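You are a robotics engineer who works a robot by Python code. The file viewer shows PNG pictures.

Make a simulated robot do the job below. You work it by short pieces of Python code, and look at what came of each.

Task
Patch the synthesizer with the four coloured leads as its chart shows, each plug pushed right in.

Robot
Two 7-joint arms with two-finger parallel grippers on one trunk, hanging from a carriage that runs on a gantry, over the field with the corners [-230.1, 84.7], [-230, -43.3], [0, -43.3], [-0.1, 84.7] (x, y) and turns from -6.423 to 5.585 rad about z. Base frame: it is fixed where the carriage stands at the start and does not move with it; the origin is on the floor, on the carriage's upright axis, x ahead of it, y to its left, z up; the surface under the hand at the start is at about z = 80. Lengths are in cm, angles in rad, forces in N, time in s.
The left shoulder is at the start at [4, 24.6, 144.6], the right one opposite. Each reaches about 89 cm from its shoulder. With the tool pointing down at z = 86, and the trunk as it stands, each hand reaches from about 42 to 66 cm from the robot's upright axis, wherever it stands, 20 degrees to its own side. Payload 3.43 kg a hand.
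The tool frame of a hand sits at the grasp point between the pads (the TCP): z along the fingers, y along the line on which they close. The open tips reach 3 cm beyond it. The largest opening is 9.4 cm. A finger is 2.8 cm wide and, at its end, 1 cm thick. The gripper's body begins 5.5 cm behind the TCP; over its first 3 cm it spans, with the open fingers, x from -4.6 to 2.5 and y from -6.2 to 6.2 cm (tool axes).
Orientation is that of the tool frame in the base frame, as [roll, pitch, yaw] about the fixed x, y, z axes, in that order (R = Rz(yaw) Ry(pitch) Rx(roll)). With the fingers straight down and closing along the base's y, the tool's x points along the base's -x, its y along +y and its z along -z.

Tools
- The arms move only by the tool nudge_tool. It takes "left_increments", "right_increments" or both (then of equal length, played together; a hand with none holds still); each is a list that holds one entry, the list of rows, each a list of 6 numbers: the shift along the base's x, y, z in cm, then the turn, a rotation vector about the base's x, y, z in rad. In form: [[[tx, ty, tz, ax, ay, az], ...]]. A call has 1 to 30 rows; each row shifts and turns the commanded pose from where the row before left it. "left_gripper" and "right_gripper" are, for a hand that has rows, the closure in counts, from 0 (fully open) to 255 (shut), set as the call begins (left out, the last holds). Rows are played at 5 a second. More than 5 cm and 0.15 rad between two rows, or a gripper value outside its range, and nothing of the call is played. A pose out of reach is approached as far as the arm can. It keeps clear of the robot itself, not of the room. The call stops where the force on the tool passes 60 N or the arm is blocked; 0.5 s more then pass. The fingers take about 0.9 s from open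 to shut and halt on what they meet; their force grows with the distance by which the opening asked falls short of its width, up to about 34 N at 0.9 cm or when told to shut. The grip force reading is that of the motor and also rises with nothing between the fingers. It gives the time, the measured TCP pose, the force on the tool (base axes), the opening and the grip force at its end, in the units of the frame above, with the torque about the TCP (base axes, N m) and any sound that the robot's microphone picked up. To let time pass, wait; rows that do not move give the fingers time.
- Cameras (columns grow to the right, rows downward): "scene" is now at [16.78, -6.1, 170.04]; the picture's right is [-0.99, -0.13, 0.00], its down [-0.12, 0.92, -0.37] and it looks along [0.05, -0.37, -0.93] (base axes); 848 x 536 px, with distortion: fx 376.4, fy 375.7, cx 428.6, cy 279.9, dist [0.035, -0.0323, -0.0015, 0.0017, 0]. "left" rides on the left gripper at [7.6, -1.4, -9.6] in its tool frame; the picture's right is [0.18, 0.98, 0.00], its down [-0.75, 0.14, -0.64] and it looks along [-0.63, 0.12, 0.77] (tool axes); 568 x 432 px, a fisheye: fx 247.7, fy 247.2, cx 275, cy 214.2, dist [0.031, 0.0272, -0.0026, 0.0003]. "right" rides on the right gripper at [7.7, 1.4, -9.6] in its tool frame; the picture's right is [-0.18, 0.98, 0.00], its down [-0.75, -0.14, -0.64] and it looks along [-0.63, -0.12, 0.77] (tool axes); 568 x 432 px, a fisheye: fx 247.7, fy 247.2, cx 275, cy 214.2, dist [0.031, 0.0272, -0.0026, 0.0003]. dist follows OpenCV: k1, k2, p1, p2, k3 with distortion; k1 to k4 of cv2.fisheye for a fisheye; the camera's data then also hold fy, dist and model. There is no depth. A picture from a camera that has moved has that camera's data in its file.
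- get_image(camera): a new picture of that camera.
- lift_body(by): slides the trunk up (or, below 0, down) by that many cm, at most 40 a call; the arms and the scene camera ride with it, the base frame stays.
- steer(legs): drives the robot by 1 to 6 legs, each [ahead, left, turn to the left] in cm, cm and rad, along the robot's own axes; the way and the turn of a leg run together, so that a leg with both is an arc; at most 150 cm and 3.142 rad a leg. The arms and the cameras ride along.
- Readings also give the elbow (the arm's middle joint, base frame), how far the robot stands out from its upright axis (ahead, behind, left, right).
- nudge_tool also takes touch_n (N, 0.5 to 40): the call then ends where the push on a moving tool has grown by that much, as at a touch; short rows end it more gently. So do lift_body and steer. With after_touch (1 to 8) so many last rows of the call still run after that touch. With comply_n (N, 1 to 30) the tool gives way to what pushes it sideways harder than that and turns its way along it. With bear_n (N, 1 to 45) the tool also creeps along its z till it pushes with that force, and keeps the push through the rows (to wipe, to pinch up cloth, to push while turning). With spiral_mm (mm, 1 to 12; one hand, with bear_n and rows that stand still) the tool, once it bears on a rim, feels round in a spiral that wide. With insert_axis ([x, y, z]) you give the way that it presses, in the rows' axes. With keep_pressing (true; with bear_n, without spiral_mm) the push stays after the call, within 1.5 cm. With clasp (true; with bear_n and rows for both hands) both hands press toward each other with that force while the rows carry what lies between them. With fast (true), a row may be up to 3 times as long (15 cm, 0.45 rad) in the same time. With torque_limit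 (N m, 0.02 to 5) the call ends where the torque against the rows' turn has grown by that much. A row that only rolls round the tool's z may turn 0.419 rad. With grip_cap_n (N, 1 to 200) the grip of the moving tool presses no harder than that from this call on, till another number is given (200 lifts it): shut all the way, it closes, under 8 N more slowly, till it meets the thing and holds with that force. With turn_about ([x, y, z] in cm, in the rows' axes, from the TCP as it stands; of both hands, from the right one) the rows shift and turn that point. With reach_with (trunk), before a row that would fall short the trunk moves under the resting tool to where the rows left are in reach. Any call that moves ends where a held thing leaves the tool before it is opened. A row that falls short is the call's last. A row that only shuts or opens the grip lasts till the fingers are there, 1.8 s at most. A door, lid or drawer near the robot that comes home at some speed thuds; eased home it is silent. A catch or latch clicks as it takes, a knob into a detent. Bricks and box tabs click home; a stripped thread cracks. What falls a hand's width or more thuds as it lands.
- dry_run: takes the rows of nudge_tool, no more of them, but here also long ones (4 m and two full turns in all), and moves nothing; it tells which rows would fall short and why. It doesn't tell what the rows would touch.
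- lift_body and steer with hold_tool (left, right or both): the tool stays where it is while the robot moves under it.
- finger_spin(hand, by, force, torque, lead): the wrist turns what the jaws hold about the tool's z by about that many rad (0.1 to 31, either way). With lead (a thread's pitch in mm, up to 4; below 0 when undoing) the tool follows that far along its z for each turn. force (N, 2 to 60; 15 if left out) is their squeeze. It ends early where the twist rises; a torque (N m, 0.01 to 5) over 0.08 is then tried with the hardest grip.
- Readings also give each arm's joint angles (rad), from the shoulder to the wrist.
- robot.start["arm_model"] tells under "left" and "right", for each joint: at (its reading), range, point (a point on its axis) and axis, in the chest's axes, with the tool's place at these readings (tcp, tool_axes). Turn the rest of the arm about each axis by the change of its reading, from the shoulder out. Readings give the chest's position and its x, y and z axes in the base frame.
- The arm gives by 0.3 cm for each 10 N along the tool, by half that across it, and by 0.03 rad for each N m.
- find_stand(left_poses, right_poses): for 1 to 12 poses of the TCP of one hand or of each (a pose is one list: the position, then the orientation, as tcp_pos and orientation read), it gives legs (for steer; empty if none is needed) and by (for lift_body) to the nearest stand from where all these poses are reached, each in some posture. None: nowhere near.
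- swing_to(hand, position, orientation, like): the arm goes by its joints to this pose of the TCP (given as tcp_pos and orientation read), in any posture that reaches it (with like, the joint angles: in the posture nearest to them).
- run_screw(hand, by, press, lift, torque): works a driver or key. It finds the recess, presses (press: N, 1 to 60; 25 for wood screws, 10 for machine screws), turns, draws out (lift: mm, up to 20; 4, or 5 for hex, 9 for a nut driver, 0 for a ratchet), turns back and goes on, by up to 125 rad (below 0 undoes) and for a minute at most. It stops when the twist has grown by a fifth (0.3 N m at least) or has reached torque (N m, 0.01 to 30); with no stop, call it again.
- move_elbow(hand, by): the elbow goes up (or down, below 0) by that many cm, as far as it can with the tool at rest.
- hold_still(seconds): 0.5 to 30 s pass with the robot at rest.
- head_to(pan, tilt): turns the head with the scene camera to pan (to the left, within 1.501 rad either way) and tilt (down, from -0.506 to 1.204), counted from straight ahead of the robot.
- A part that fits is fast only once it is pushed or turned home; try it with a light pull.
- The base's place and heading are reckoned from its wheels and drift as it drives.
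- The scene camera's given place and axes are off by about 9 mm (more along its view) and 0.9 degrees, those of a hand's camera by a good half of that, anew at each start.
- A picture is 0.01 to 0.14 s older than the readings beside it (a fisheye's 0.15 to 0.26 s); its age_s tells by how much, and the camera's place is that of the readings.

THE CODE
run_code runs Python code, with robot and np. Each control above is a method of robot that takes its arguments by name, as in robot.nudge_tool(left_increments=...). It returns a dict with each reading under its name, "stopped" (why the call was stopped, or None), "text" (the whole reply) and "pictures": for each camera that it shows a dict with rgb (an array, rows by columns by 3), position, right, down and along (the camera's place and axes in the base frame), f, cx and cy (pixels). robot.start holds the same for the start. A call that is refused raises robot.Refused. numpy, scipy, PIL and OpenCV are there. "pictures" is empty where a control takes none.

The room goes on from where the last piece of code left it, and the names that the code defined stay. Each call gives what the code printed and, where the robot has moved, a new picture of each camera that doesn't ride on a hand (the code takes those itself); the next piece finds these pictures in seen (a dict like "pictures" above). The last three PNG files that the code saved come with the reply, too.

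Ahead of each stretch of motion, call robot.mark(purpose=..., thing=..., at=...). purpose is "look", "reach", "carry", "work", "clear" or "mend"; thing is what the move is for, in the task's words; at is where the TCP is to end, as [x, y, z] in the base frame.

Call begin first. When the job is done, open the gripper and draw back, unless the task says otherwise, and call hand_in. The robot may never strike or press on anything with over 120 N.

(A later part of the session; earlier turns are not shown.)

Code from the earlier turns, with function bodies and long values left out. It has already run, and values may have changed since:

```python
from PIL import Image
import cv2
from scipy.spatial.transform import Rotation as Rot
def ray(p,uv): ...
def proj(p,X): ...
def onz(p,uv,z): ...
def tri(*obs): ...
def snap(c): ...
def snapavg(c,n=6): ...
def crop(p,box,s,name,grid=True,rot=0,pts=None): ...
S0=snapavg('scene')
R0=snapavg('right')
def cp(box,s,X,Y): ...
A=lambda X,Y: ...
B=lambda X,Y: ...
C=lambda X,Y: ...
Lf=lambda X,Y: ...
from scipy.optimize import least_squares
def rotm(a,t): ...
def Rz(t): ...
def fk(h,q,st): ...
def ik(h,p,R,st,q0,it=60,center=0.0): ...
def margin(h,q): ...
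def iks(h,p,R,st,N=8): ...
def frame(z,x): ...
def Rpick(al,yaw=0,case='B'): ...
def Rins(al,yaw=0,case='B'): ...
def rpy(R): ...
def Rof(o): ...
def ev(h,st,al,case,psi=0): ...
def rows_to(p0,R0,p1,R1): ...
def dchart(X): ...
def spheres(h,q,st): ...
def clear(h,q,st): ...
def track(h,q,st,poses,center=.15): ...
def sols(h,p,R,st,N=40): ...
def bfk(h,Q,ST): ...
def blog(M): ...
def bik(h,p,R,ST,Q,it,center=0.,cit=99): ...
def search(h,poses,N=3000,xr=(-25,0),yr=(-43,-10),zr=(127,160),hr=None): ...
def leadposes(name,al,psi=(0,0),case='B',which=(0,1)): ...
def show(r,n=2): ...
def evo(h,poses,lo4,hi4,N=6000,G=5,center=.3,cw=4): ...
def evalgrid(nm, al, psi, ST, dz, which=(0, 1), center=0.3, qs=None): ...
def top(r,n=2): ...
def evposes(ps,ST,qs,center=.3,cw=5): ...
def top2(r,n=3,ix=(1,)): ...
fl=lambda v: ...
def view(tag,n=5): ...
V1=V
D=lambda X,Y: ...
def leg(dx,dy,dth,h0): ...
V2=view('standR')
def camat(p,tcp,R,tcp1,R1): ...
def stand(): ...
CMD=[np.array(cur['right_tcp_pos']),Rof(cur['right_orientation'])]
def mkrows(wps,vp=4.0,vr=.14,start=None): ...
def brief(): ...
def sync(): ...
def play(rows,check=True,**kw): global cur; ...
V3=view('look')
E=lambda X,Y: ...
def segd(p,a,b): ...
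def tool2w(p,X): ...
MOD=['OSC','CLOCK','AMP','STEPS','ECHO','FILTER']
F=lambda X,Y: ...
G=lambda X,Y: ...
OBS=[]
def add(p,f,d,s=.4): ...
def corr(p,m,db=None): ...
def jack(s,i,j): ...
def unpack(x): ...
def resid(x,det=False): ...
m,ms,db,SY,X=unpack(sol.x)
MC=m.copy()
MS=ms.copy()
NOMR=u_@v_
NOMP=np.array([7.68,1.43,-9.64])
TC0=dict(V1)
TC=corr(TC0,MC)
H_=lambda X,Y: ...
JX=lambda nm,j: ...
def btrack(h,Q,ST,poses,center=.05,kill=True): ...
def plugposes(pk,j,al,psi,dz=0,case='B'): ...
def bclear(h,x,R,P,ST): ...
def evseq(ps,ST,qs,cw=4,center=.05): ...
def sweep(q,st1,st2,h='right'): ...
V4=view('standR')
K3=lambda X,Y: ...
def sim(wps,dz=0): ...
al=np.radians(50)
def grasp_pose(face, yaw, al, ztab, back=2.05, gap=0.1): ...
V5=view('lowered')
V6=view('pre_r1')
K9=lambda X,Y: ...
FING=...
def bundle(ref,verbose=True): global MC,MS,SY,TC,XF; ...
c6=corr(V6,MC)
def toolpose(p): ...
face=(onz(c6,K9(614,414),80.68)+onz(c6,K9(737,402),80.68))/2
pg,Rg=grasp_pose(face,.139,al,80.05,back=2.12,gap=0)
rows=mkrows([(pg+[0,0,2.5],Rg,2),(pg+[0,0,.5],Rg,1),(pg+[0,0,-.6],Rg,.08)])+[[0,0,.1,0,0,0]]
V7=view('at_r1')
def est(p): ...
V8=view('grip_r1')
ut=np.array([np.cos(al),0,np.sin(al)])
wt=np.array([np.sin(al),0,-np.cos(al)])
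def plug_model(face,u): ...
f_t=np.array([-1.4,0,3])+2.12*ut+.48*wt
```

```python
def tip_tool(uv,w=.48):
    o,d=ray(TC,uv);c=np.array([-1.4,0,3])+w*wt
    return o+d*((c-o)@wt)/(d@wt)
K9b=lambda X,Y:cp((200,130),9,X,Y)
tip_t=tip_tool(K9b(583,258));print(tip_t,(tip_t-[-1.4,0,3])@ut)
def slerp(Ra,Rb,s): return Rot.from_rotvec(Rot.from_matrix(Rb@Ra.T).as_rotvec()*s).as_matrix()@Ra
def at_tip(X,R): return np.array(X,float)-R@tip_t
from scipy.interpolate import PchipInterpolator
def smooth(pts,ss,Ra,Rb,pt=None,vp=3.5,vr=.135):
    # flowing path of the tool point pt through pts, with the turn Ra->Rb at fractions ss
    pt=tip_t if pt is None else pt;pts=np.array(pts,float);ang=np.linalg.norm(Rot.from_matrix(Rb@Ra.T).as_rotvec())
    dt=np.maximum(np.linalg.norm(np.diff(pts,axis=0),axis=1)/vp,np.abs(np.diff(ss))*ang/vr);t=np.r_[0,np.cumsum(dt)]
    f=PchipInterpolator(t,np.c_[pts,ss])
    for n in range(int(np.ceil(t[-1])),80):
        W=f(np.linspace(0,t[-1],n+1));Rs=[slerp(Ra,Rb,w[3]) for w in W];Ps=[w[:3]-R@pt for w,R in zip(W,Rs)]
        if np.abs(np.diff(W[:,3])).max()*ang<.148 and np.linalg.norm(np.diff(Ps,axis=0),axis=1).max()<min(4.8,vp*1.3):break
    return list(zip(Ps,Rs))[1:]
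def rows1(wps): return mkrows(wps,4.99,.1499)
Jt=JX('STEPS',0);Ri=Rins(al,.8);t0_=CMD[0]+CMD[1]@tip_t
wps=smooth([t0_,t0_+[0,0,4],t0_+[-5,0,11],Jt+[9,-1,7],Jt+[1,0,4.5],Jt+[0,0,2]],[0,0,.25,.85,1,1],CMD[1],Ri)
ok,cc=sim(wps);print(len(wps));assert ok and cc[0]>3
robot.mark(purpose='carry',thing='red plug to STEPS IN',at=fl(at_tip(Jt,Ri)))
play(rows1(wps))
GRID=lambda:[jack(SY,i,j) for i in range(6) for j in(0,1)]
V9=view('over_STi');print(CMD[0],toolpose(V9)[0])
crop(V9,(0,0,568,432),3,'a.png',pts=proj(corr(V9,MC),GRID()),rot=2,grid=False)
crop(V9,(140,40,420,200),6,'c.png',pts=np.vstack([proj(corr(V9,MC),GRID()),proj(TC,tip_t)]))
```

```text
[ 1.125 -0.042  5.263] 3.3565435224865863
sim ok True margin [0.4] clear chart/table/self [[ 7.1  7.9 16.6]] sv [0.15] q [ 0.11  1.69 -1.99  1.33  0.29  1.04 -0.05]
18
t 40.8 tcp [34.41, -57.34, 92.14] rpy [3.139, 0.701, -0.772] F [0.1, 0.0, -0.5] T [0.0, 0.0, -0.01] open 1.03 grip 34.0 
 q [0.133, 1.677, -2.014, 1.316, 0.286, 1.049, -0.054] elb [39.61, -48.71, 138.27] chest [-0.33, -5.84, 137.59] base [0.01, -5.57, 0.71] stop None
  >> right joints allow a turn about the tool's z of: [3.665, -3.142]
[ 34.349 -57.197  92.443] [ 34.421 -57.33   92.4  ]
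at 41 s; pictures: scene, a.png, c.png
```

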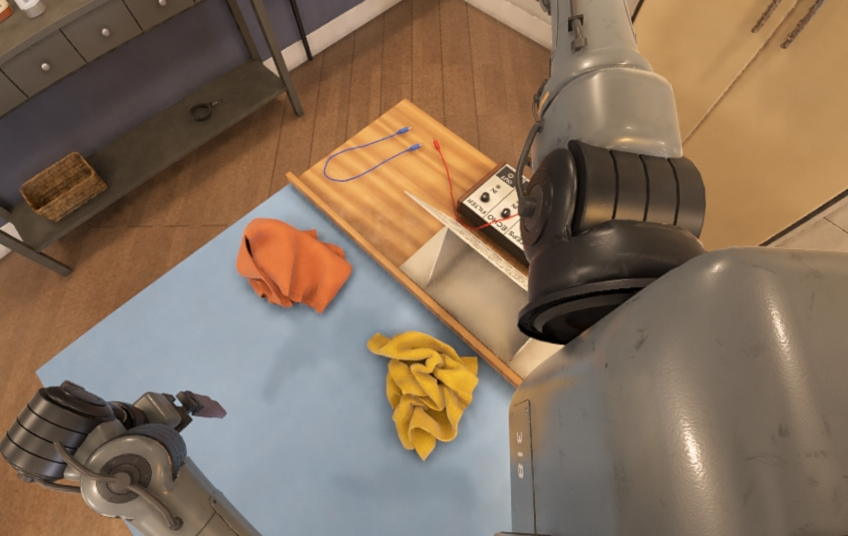

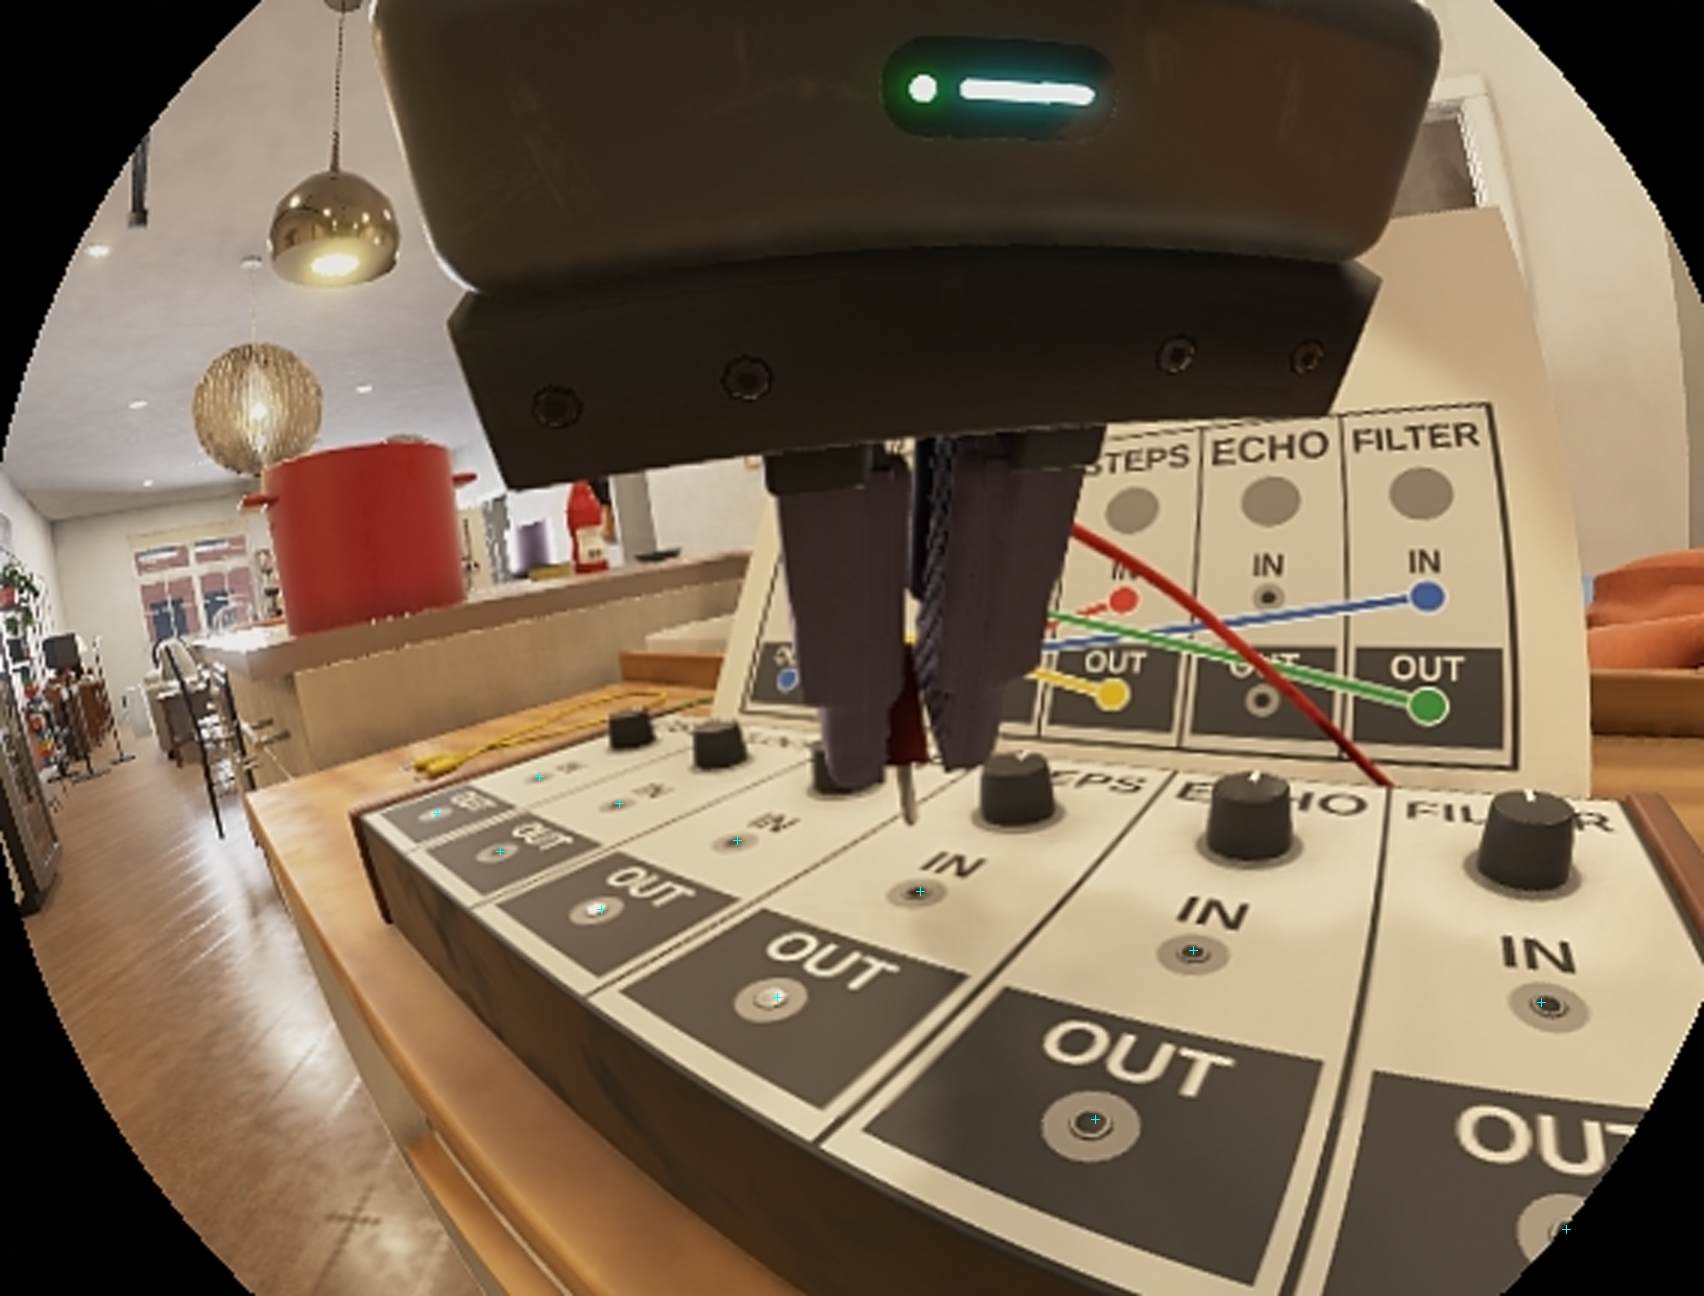

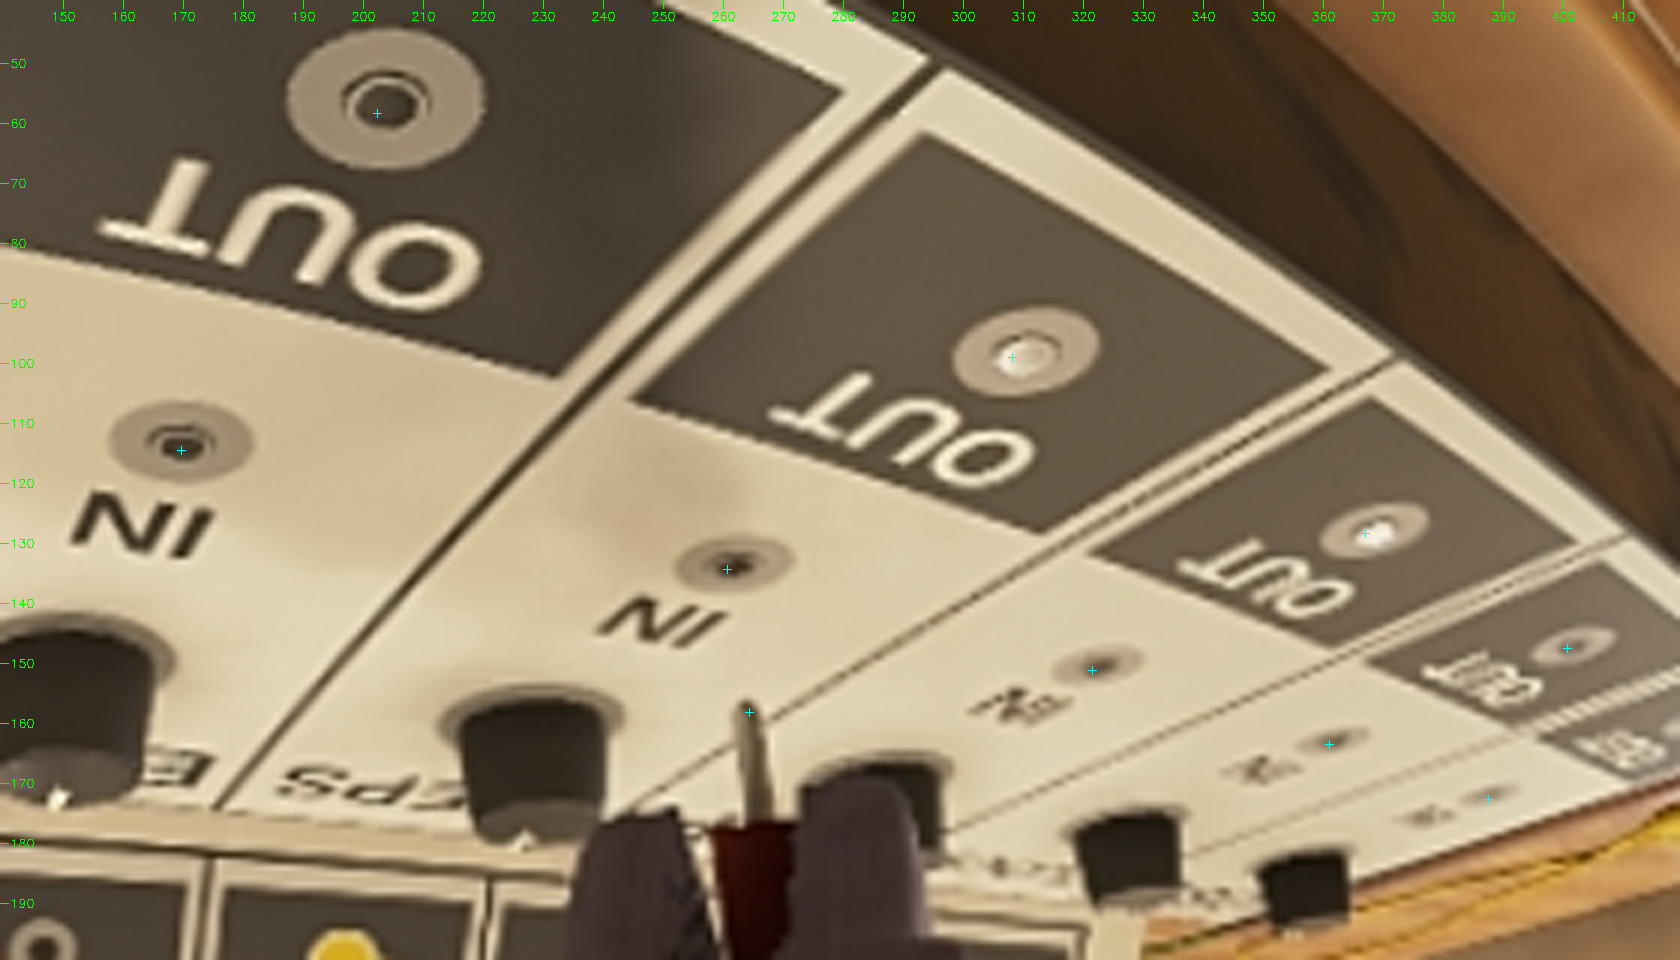

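```python
from scipy.ndimage import map_coordinates
def ringfit(p,c,J,rad=.70,rng_=.45,out=True):
    g=p['rgb'].astype(float).mean(2);s=np.arange(-1.6,1.601,.025);XX,YY=np.meshgrid(s,s)
    uv=proj(c,np.c_[J[0]+XX.ravel(),J[1]+YY.ravel(),np.full(XX.size,J[2])]);u0=proj(c,J)
    if not(12<u0[0]<556 and 10<u0[1]<420) or np.hypot(u0[0]-275,u0[1]-214)>280:return None
    pa=map_coordinates(g,[uv[:,1],uv[:,0]],order=1,mode='nearest').reshape(XX.shape).astype(np.float32)
    t=np.arange(-.95,.951,.025);r=np.hypot(*np.meshgrid(t,t));T_=(np.tanh((rad-r)/.07)*(1 if out else -1)).astype(np.float32);mk=((r>.42)&(r<.95)).astype(np.float32)
    sc=cv2.matchTemplate(pa,T_,cv2.TM_CCOEFF_NORMED,mask=mk);o=(np.arange(sc.shape[0])-(sc.shape[0]-1)/2)*.025
    sc[np.hypot(*np.meshgrid(o,o))>rng_]=-1;iy,ix=np.unravel_index(np.nanargmax(sc),sc.shape)
    return proj(c,J+[o[ix],o[iy],0]),float(sc[iy,ix]),(o[ix],o[iy])
def locate(p,thr=.85,rad=.70,keep=False,prior=(.2,.004),pv=None,quiet=False):
    pv=np.zeros(6) if pv is None else pv
    for it in range(2):
        c=corr(p,MC+pv);ob=[]
        for i in range(6):
            for j in(0,1):
                r=ringfit(p,c,jack(SY,i,j),rad,.6 if it==0 else .3,j==1)
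                if r and r[1]>thr:ob.append((i,j,*r))
        if len(ob)<2: print('too few rings',ob);return corr(p,MC)
        Xs=[jack(SY,i,j) for i,j,*_ in ob];U=np.array([o[2] for o in ob])
        f=lambda v:np.r_[(proj(corr(p,MC+v),Xs)-U).ravel()/.3,v[:3]/prior[0],v[3:]/prior[1]]
        pv=least_squares(f,pv,loss='soft_l1').x
    c=corr(p,MC+pv);e=proj(c,Xs)-U
    if not quiet:print('rings',[(MOD[o[0]][:2]+'io'[o[1]],round(o[3],2)) for o in ob],'rms',np.sqrt((e**2).mean()).round(2),'shift',c['position']-corr(p,MC)['position'],pv[3:])
    if keep:
        for o in ob:OBS.append((p,('J',o[0],o[1]),o[2],.3))
    return c
def tool_from(c):
    R=np.stack([c['right'],c['down'],c['along']],1)@np.stack([TC['right'],TC['down'],TC['along']],1).T
    u,_,v=np.linalg.svd(R);R=u@v;return c['position']-R@TC['position'],R
for rad in[.62,.66,.7,.74]:print(rad,ringfit(V9,corr(V9,MC),JX('ECHO',1),rad)[1:],ringfit(V9,corr(V9,MC),JX('STEPS',0),rad,out=False)[1:])
V9['st']=2;c9=locate(V9,keep=True);bundle(2,False);c9=locate(V9)
t,R=tool_from(c9);print('tool',t,'tip-jack',t+R@tip_t-JX('STEPS',0),'axis',R@ut)
def zoomplug(ps,name,box=(240,145,295,215),s=12):
    ims=[]
    for p in ps:
        im=(255*(p['rgb'][box[1]:box[3],box[0]:box[2]]/255.)**.6).astype(np.uint8);ims.append(cv2.resize(im,None,fx=s,fy=s,interpolation=cv2.INTER_CUBIC))
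    Image.fromarray(np.hstack(ims)).save(name)
zoomplug([V8,V9],'c.png')
```

```text
0.62 (0.8232879638671875, (np.float64(-0.025), np.float64(-0.125))) (0.8669712543487549, (np.float64(0.1), np.float64(-0.125)))
0.66 (0.9169937372207642, (np.float64(-0.025), np.float64(-0.125))) (0.9033111333847046, (np.float64(0.07500000000000001), np.float64(-0.125)))
0.7 (0.9746402502059937, (np.float64(-0.025), np.float64(-0.125))) (0.9225420951843262, (np.float64(0.05), np.float64(-0.125)))
0.74 (0.9717628359794617, (np.float64(-0.025), np.float64(-0.125))) (0.9095967411994934, (np.float64(0.05), np.float64(-0.125)))
rings [('OSi', 0.89), ('OSo', 0.91), ('CLi', 0.94), ('CLo', 0.93), ('AMi', 0.96), ('AMo', 0.98), ('STi', 0.92), ('STo', 0.99), ('ECi', 0.99), ('ECo', 0.98), ('FIi', 0.99)] rms 0.14 shift [ 0.047  0.203 -0.171] [-0.007  0.006 -0.001]
m [ 0.515 -0.671 -0.89  -0.003 -0.001 -0.   ] [0.04  0.051 0.064 0.002 0.002 0.002] 
synth [ 29.261 -55.375  85.704  -0.013   6.588   4.82 ] [0.085 0.078 0.076 0.002 0.018 0.02 ] 
drift [-0.021 -0.261  0.002  0.022 -0.447  0.004]
rings [('OSi', 0.89), ('OSo', 0.91), ('CLi', 0.94), ('CLo', 0.93), ('AMi', 0.96), ('AMo', 0.98), ('STi', 0.92), ('STo', 0.99), ('ECi', 0.99), ('ECo', 0.98), ('FIi', 0.99)] rms 0.11 shift [-0.032  0.153 -0.11 ] [-0.005  0.002 -0.002]
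tool [ 34.369 -57.179  92.36 ] tip-jack [0.001 0.031 1.917] axis [-0.006  0.003 -1.   ]
at 41 s; pictures: c.png
```

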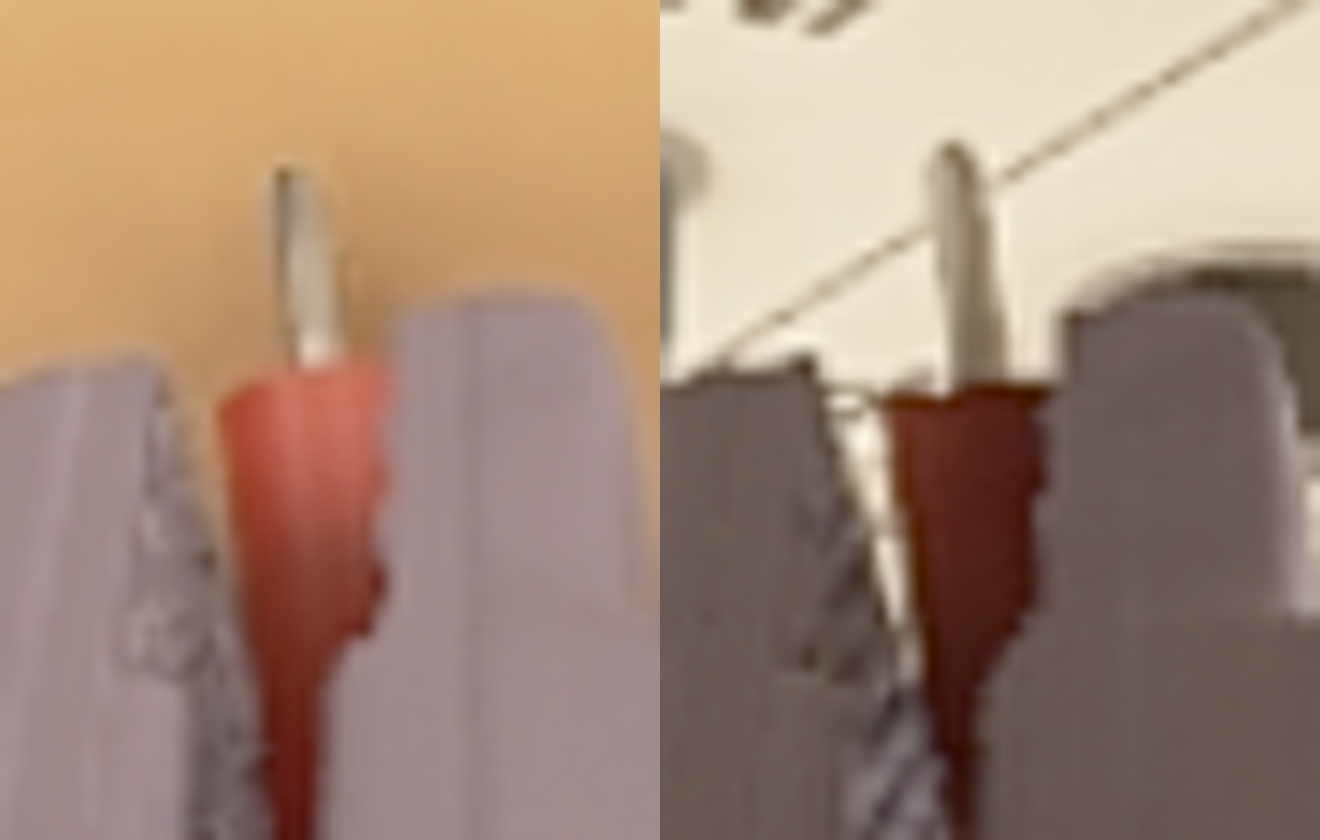

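```python
tip_t=tip_tool((263.9,156.2));Jt=JX('STEPS',0)
def relpose(p,quiet=False):
    t,R=tool_from(locate(p,rad=.715,quiet=quiet));d=t+R@tip_t-Jt;print('tip-jack',d,'axis',R@ut);return d
d=relpose(V9);print((tip_t-[-1.4,0,3])@ut)
P0=CMD[0]-d;Ri=CMD[1].copy()
robot.mark(purpose='work',thing='red plug into STEPS IN',at=fl(P0-[0,0,1.4]))
play(mkrows([(P0+[0,0,.3],Ri,.6),(P0+[0,0,-.9],Ri,.12)]),touch_n=4)
V10=view('in_STi');d=relpose(V10)
crop(V10,(200,110,340,230),9,'a.png',rot=2,grid=False,pts=proj(TC,tip_t))
```

```text
rings [('OSi', 0.88), ('OSo', 0.9), ('CLi', 0.93), ('CLo', 0.94), ('AMi', 0.95), ('AMo', 0.98), ('STi', 0.92), ('STo', 0.99), ('ECi', 0.99), ('ECo', 0.98), ('FIi', 0.99)] rms 0.11 shift [-0.032  0.153 -0.11 ] [-0.005  0.002 -0.002]
tip-jack [0.01  0.042 1.752] axis [-0.006  0.003 -1.   ]
3.521627689861745
t 44.0 tcp [34.42, -57.35, 90.22] rpy [3.139, 0.701, -0.772] F [0.4, 0.2, 2.3] T [0.04, 0.03, 0.02] open 1.03 grip 34.0 
 q [0.15, 1.604, -2.075, 1.243, 0.394, 1.042, 0.031] elb [39.61, -48.44, 135.65] chest [-0.34, -5.84, 137.58] base [0.01, -5.58, 0.71] stop stopped in row 13 (right hand): the force on the tool changed by as much as was asked; the commanded pose now lies on the row's line, as far along as the tool got
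  >> right joints allow a turn about the tool's z of: [3.142, -2.967]
  >> stopped in row 13 (right hand): the force on the tool changed by as much as was asked; the commanded pose now lies on the row's line, as far along as the tool got
rings [('OSi', 0.87), ('OSo', 0.87), ('CLi', 0.88), ('CLo', 0.91), ('AMi', 0.92), ('AMo', 0.97), ('STo', 0.99), ('ECi', 0.99), ('ECo', 0.98), ('FIi', 0.98)] rms 0.08 shift [ 0.007 -0.047  0.055] [-0.     0.001 -0.001]
tip-jack [ 0.094 -0.08  -0.308] axis [-0.004  0.002 -1.   ]
at 44 s; pictures: scene, a.png
```

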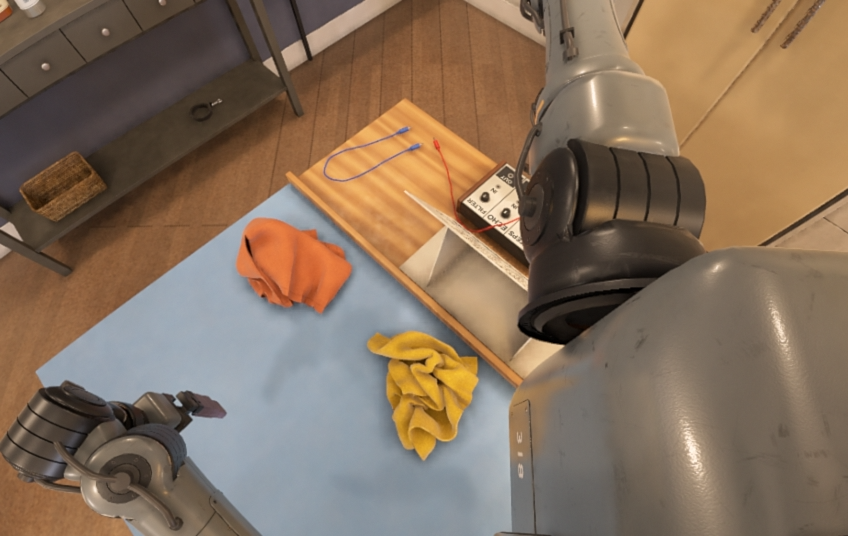

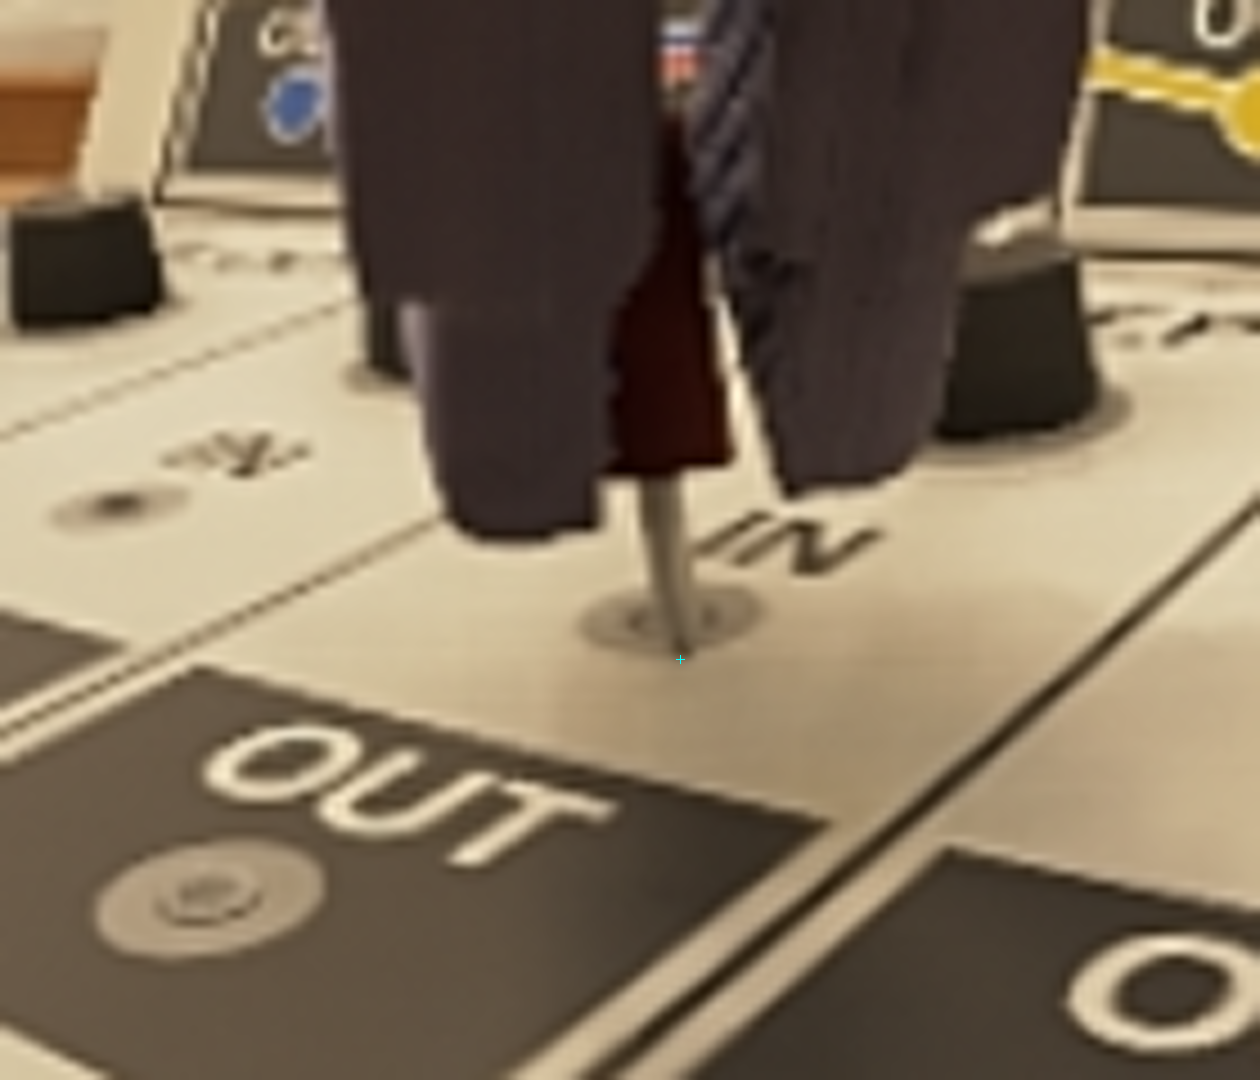

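```python
c10=locate(V10,rad=.715,quiet=True);t,R=tool_from(c10)
for v in[156.2,156.7]:
    Xt=onz(c10,(263.8,v),SY[2]);tt=R.T@(Xt-t);e=tt-(np.array([-1.4,0,3])+.48*wt);print(Xt-Jt,tt,'L',np.linalg.norm(e),'theta',np.degrees(np.arctan2(e@wt,e@ut)))
def plug_pts(th,back=2.0,w=.48,y=0,a=None):
    a=al if a is None else a
    u=np.array([np.cos(a-th),0,np.sin(a-th)]);w_=np.array([np.sin(a-th),0,-np.cos(a-th)]);piv=np.array([-1.4,y,3])+w*np.array([np.sin(a),0,-np.cos(a)])
    f=piv+back*u;ang=np.linspace(-np.pi/2,np.pi/2,9)
    return f+1.4*u,f+.6*(np.cos(ang)[:,None]*w_+np.sin(ang)[:,None]*[0,1,0]),u
for th in[0,4,8,12,16,20,25]:
    tp,rim,u=plug_pts(np.radians(th));a=proj(TC,tp);b=proj(TC,rim);print(th,a,b[4],b[0],'d',(b[4]-a)[1].round(1))
for p in[V8,V9,V10]:
    vs=np.arange(152,181);us=263.9+(vs-156.2)*.115
    print(p['tag']);
    for ch in range(3):print('  ',map_coordinates(p['rgb'][:,:,ch].astype(float),[vs,us],order=1).round().astype(int).tolist())
zoomplug([V8,V9,V10],'c.png',box=(245,148,285,225),s=14)
```

```text
[ 0.534 -0.631  0.   ] [1.566 0.036 4.703] L 3.2863997926741226 theta 12.259354313744577
[ 0.487 -0.564  0.   ] [1.505 0.021 4.755] L 3.2704374428627863 theta 10.880901352435968
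0 [264.887 157.67 ] [265.495 173.952] [258.33  178.231] d 16.3
4 [264.263 156.463] [265.185 173.952] [257.903 177.672] d 17.5
8 [263.651 155.455] [264.896 174.11 ] [257.486 177.245] d 18.7
12 [263.054 154.658] [264.63 174.43] [257.081 176.956] d 19.8
16 [262.476 154.084] [264.389 174.916] [256.69  176.809] d 20.8
20 [261.919 153.747] [264.174 175.567] [256.316 176.809] d 21.8
25 [261.26  153.676] [263.947 176.618] [255.875 177.021] d 22.9
grip_r1
   [190, 190, 189, 185, 184, 180, 173, 136, 132, 128, 128, 134, 142, 149, 156, 157, 157, 156, 155, 154, 163, 189, 202, 180, 164, 173, 171, 171, 167]
   [130, 130, 129, 126, 125, 124, 125, 99, 104, 103, 104, 110, 117, 125, 131, 133, 131, 130, 129, 129, 138, 160, 156, 108, 66, 66, 63, 64, 62]
   [68, 68, 68, 66, 66, 68, 77, 61, 75, 78, 79, 85, 90, 98, 103, 103, 102, 101, 101, 102, 110, 132, 131, 86, 48, 49, 46, 48, 46]
over_STi
   [221, 221, 223, 224, 187, 93, 98, 109, 111, 112, 111, 111, 110, 107, 102, 97, 93, 90, 87, 82, 77, 76, 74, 77, 65, 35, 40, 42, 41]
   [207, 207, 209, 209, 170, 74, 79, 91, 93, 94, 93, 92, 92, 88, 84, 80, 76, 73, 71, 66, 63, 60, 59, 60, 43, 8, 9, 10, 10]
   [173, 173, 175, 176, 139, 46, 53, 66, 68, 69, 68, 68, 67, 64, 60, 56, 53, 51, 49, 46, 43, 42, 41, 44, 31, 1, 4, 6, 6]
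in_STi
   [162, 160, 157, 156, 137, 92, 85, 99, 102, 104, 105, 108, 110, 110, 110, 108, 106, 105, 102, 97, 93, 90, 88, 88, 68, 29, 32, 34, 35]
   [142, 139, 137, 136, 118, 75, 69, 83, 87, 88, 88, 91, 93, 93, 93, 91, 89, 88, 86, 82, 78, 75, 74, 72, 50, 7, 9, 9, 9]
   [109, 106, 105, 105, 91, 50, 48, 61, 65, 66, 67, 68, 70, 70, 70, 68, 67, 65, 64, 61, 57, 55, 55, 56, 38, 0, 3, 5, 6]
at 44 s; pictures: c.png
```

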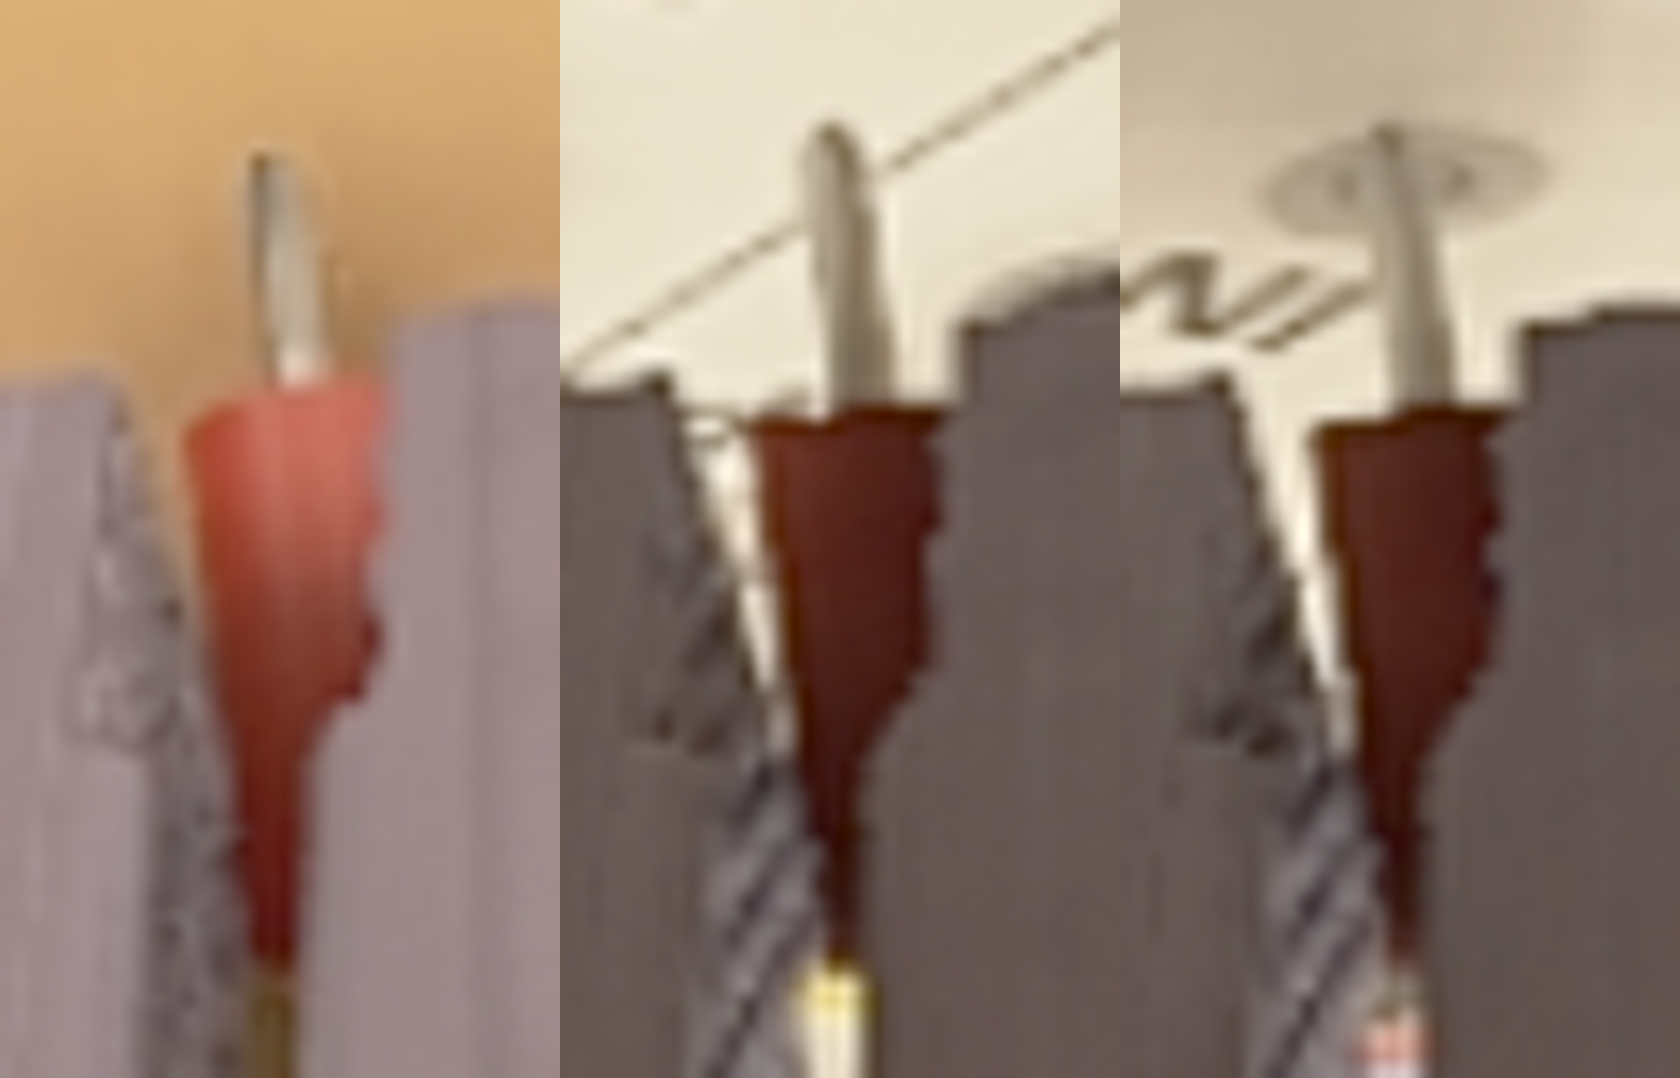

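```python
tip_t=np.array([1.555,.03,4.71]);th=np.radians(12.2)
d=relpose(V10,True);sync();CMD[1]=R
Rw=CMD[1];uw=Rw@plug_pts(th)[2];P0=CMD[0]-d
robot.mark(purpose='mend',thing='red plug into STEPS IN',at=fl(P0+.4*uw))
play(mkrows([(CMD[0]+[0,0,.4],Rw,.4),(P0-.4*uw,Rw,.5)])+[[0]*6])
V11=view('re_STi');d=relpose(V11)
zoomplug([V10,V11],'c.png',box=(245,140,285,190),s=14)
```

```text
tip-jack [ 0.529 -0.617  0.002] axis [-0.004  0.002 -1.   ]
t 45.1 tcp [33.78, -56.79, 90.53] rpy [3.136, 0.7, -0.774] F [-0.2, 0.9, -0.1] T [-0.02, 0.0, -0.01] open 1.03 grip 34.3 
 q [0.141, 1.635, -2.04, 1.302, 0.321, 1.019, -0.028] elb [39.71, -48.63, 136.73] chest [-0.34, -5.84, 137.59] base [0.01, -5.58, 0.71] stop None
  >> right joints allow a turn about the tool's z of: [3.316, -2.967]
rings [('OSo', 0.89), ('CLi', 0.91), ('CLo', 0.92), ('AMi', 0.94), ('AMo', 0.98), ('STi', 0.86), ('STo', 0.99), ('ECi', 0.99), ('ECo', 0.98), ('FIi', 0.99)] rms 0.07 shift [ 0.065 -0.002 -0.017] [-0.     0.001 -0.004]
tip-jack [-0.008 -0.09   0.321] axis [-0.002  0.001 -1.   ]
at 45 s; pictures: scene, c.png
```

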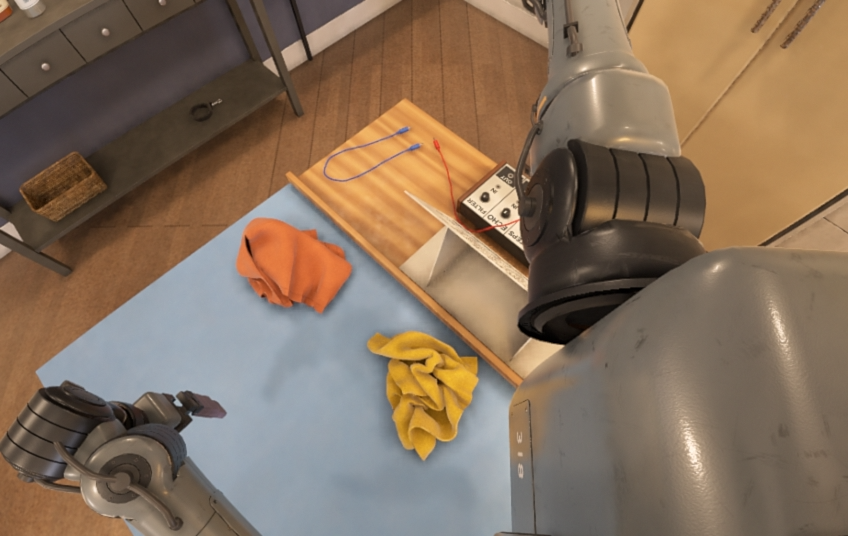

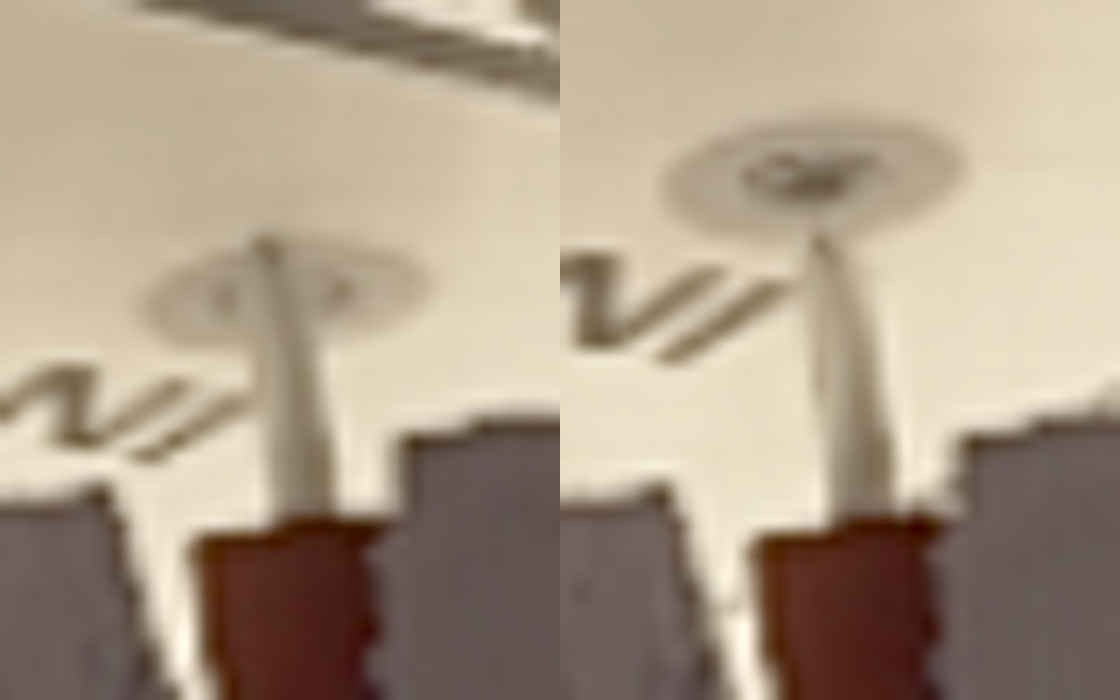

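```python
piv_t=np.array([-1.4,.03,3])+.48*wt;Lp=np.linalg.norm(tip_t-piv_t)
Jc=CMD[0]+Rw@tip_t-d   # the jack in commanded coordinates
dn=np.array([0,0,-1.])
def piv_pose(depth,u,R): return Jc+.15*dn+(depth-.15-Lp)*u-R@piv_t,R
robot.mark(purpose='work',thing='red plug into STEPS IN',at=fl(piv_pose(1.4,dn,Rw)[0]))
play(mkrows([(*piv_pose(.4,uw,Rw),.15),(*piv_pose(.8,dn,Rw),.15)])+[[0]*6]*2,touch_n=5)
V12=view('in2_STi');relpose(V12,True)
t,R=tool_from(locate(V12,rad=.715,quiet=True));print('pivot-jack',t+R@piv_t-Jt,Lp)
crop(V12,(200,120,340,240),9,'a.png',rot=2,grid=False)
```

```text
t 47.2 tcp [33.85, -56.7, 89.73] rpy [3.136, 0.7, -0.774] F [0.1, -0.2, 0.3] T [-0.03, -0.03, 0.02] open 1.06 grip 34.2 
 q [0.143, 1.611, -2.054, 1.276, 0.356, 1.018, 0.0] elb [39.81, -48.74, 136.04] chest [-0.34, -5.84, 137.58] base [0.01, -5.58, 0.71] stop stopped in row 8 (right hand): the force on the tool changed by as much as was asked; the commanded pose now lies on the row's line, as far along as the tool got
  >> right joints allow a turn about the tool's z of: [3.142, -2.967]
  >> stopped in row 8 (right hand): the force on the tool changed by as much as was asked; the commanded pose now lies on the row's line, as far along as the tool got
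tip-jack [ 0.004 -0.027 -0.325] axis [-0.004 -0.    -1.   ]
pivot-jack [-0.477  0.448  2.886] 3.2815560735452176
at 47 s; pictures: scene, a.png
```

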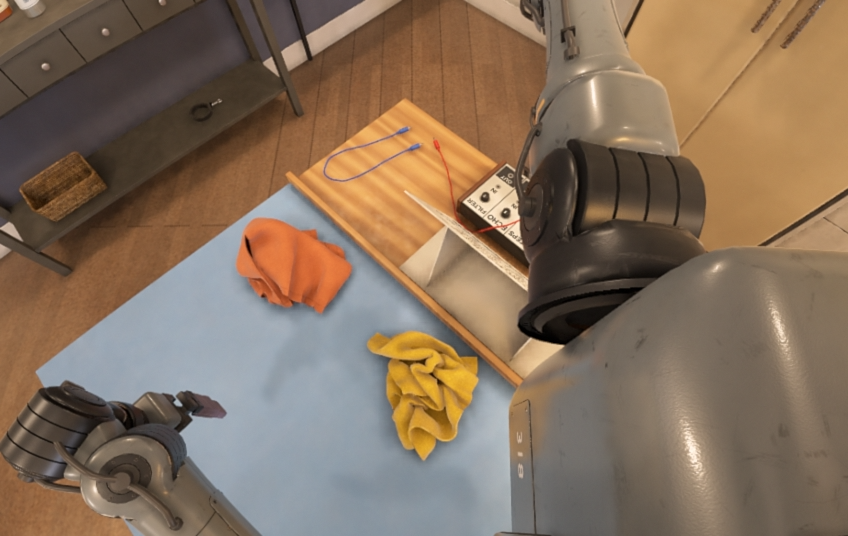

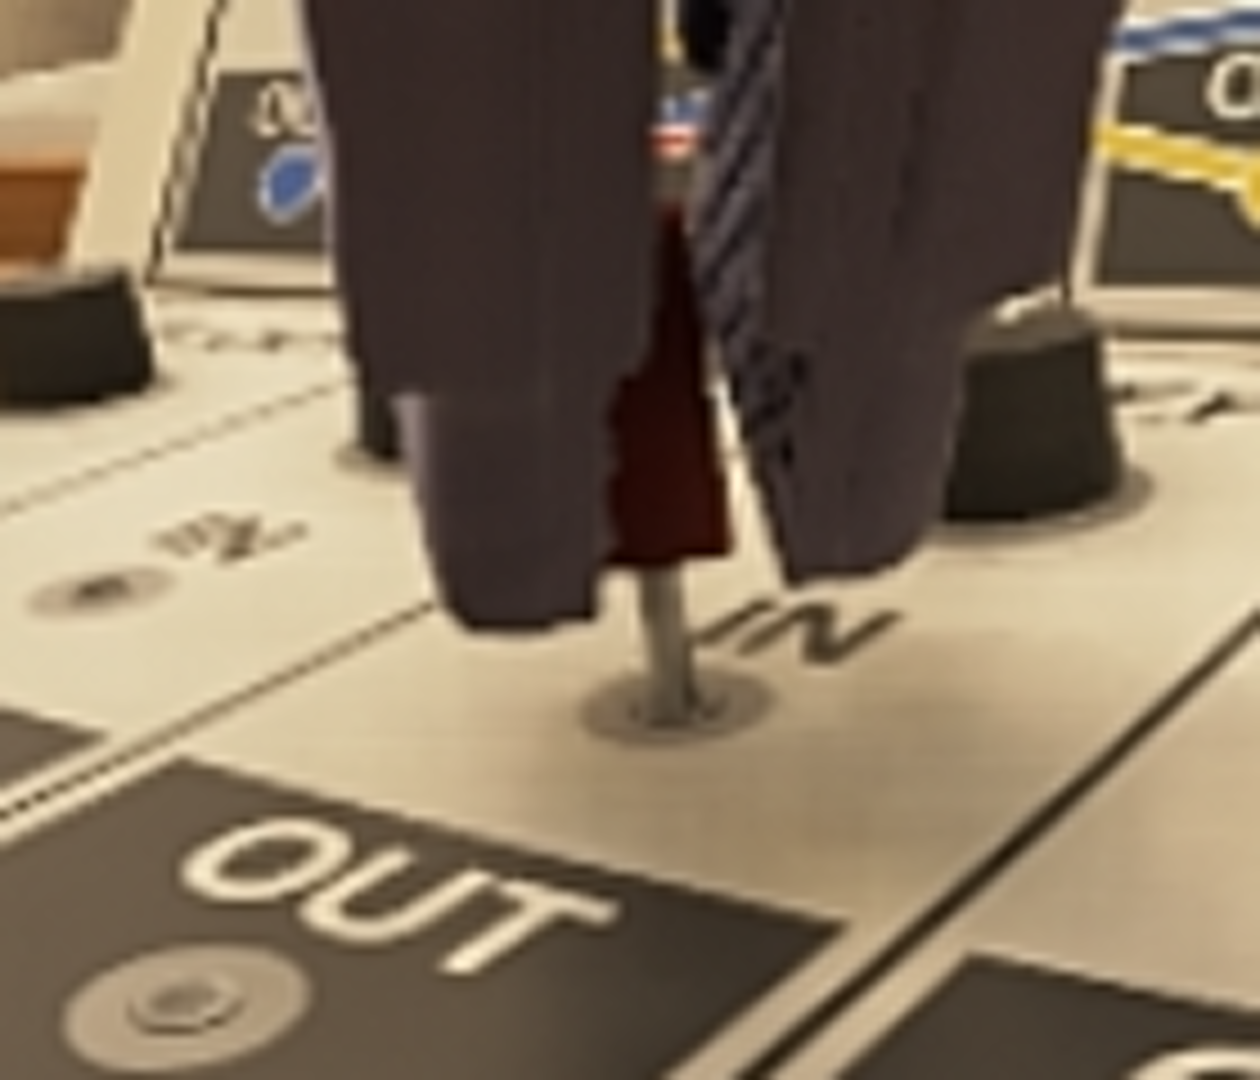

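```python
def pivrel(p):
    t,R=tool_from(locate(p,rad=.715,quiet=True));e=t+R@piv_t-Jt;print('pivot-jack',e);return e,R
e,R=pivrel(V12)
play([fl([-e[0]/8,-e[1]/8,0,0,0,0])]*8+[[0]*6]*2,touch_n=6)
V13=view('up_STi');e,R=pivrel(V13)
zoomplug([V12,V13],'c.png',box=(245,145,285,225),s=14)
```

```text
pivot-jack [-0.477  0.448  2.886]
t 49.4 tcp [34.29, -57.13, 89.81] rpy [3.135, 0.709, -0.771] F [-1.2, 1.4, 3.3] T [0.15, 0.15, -0.01] open 1.06 grip 33.9 
 q [0.141, 1.592, -2.072, 1.234, 0.41, 1.044, 0.045] elb [39.73, -48.37, 135.53] chest [-0.35, -5.83, 137.59] base [0.01, -5.58, 0.71] stop None
  >> right joints allow a turn about the tool's z of: [3.142, -2.967]
pivot-jack [-0.068  0.071  2.884]
at 49 s; pictures: scene, c.png
```

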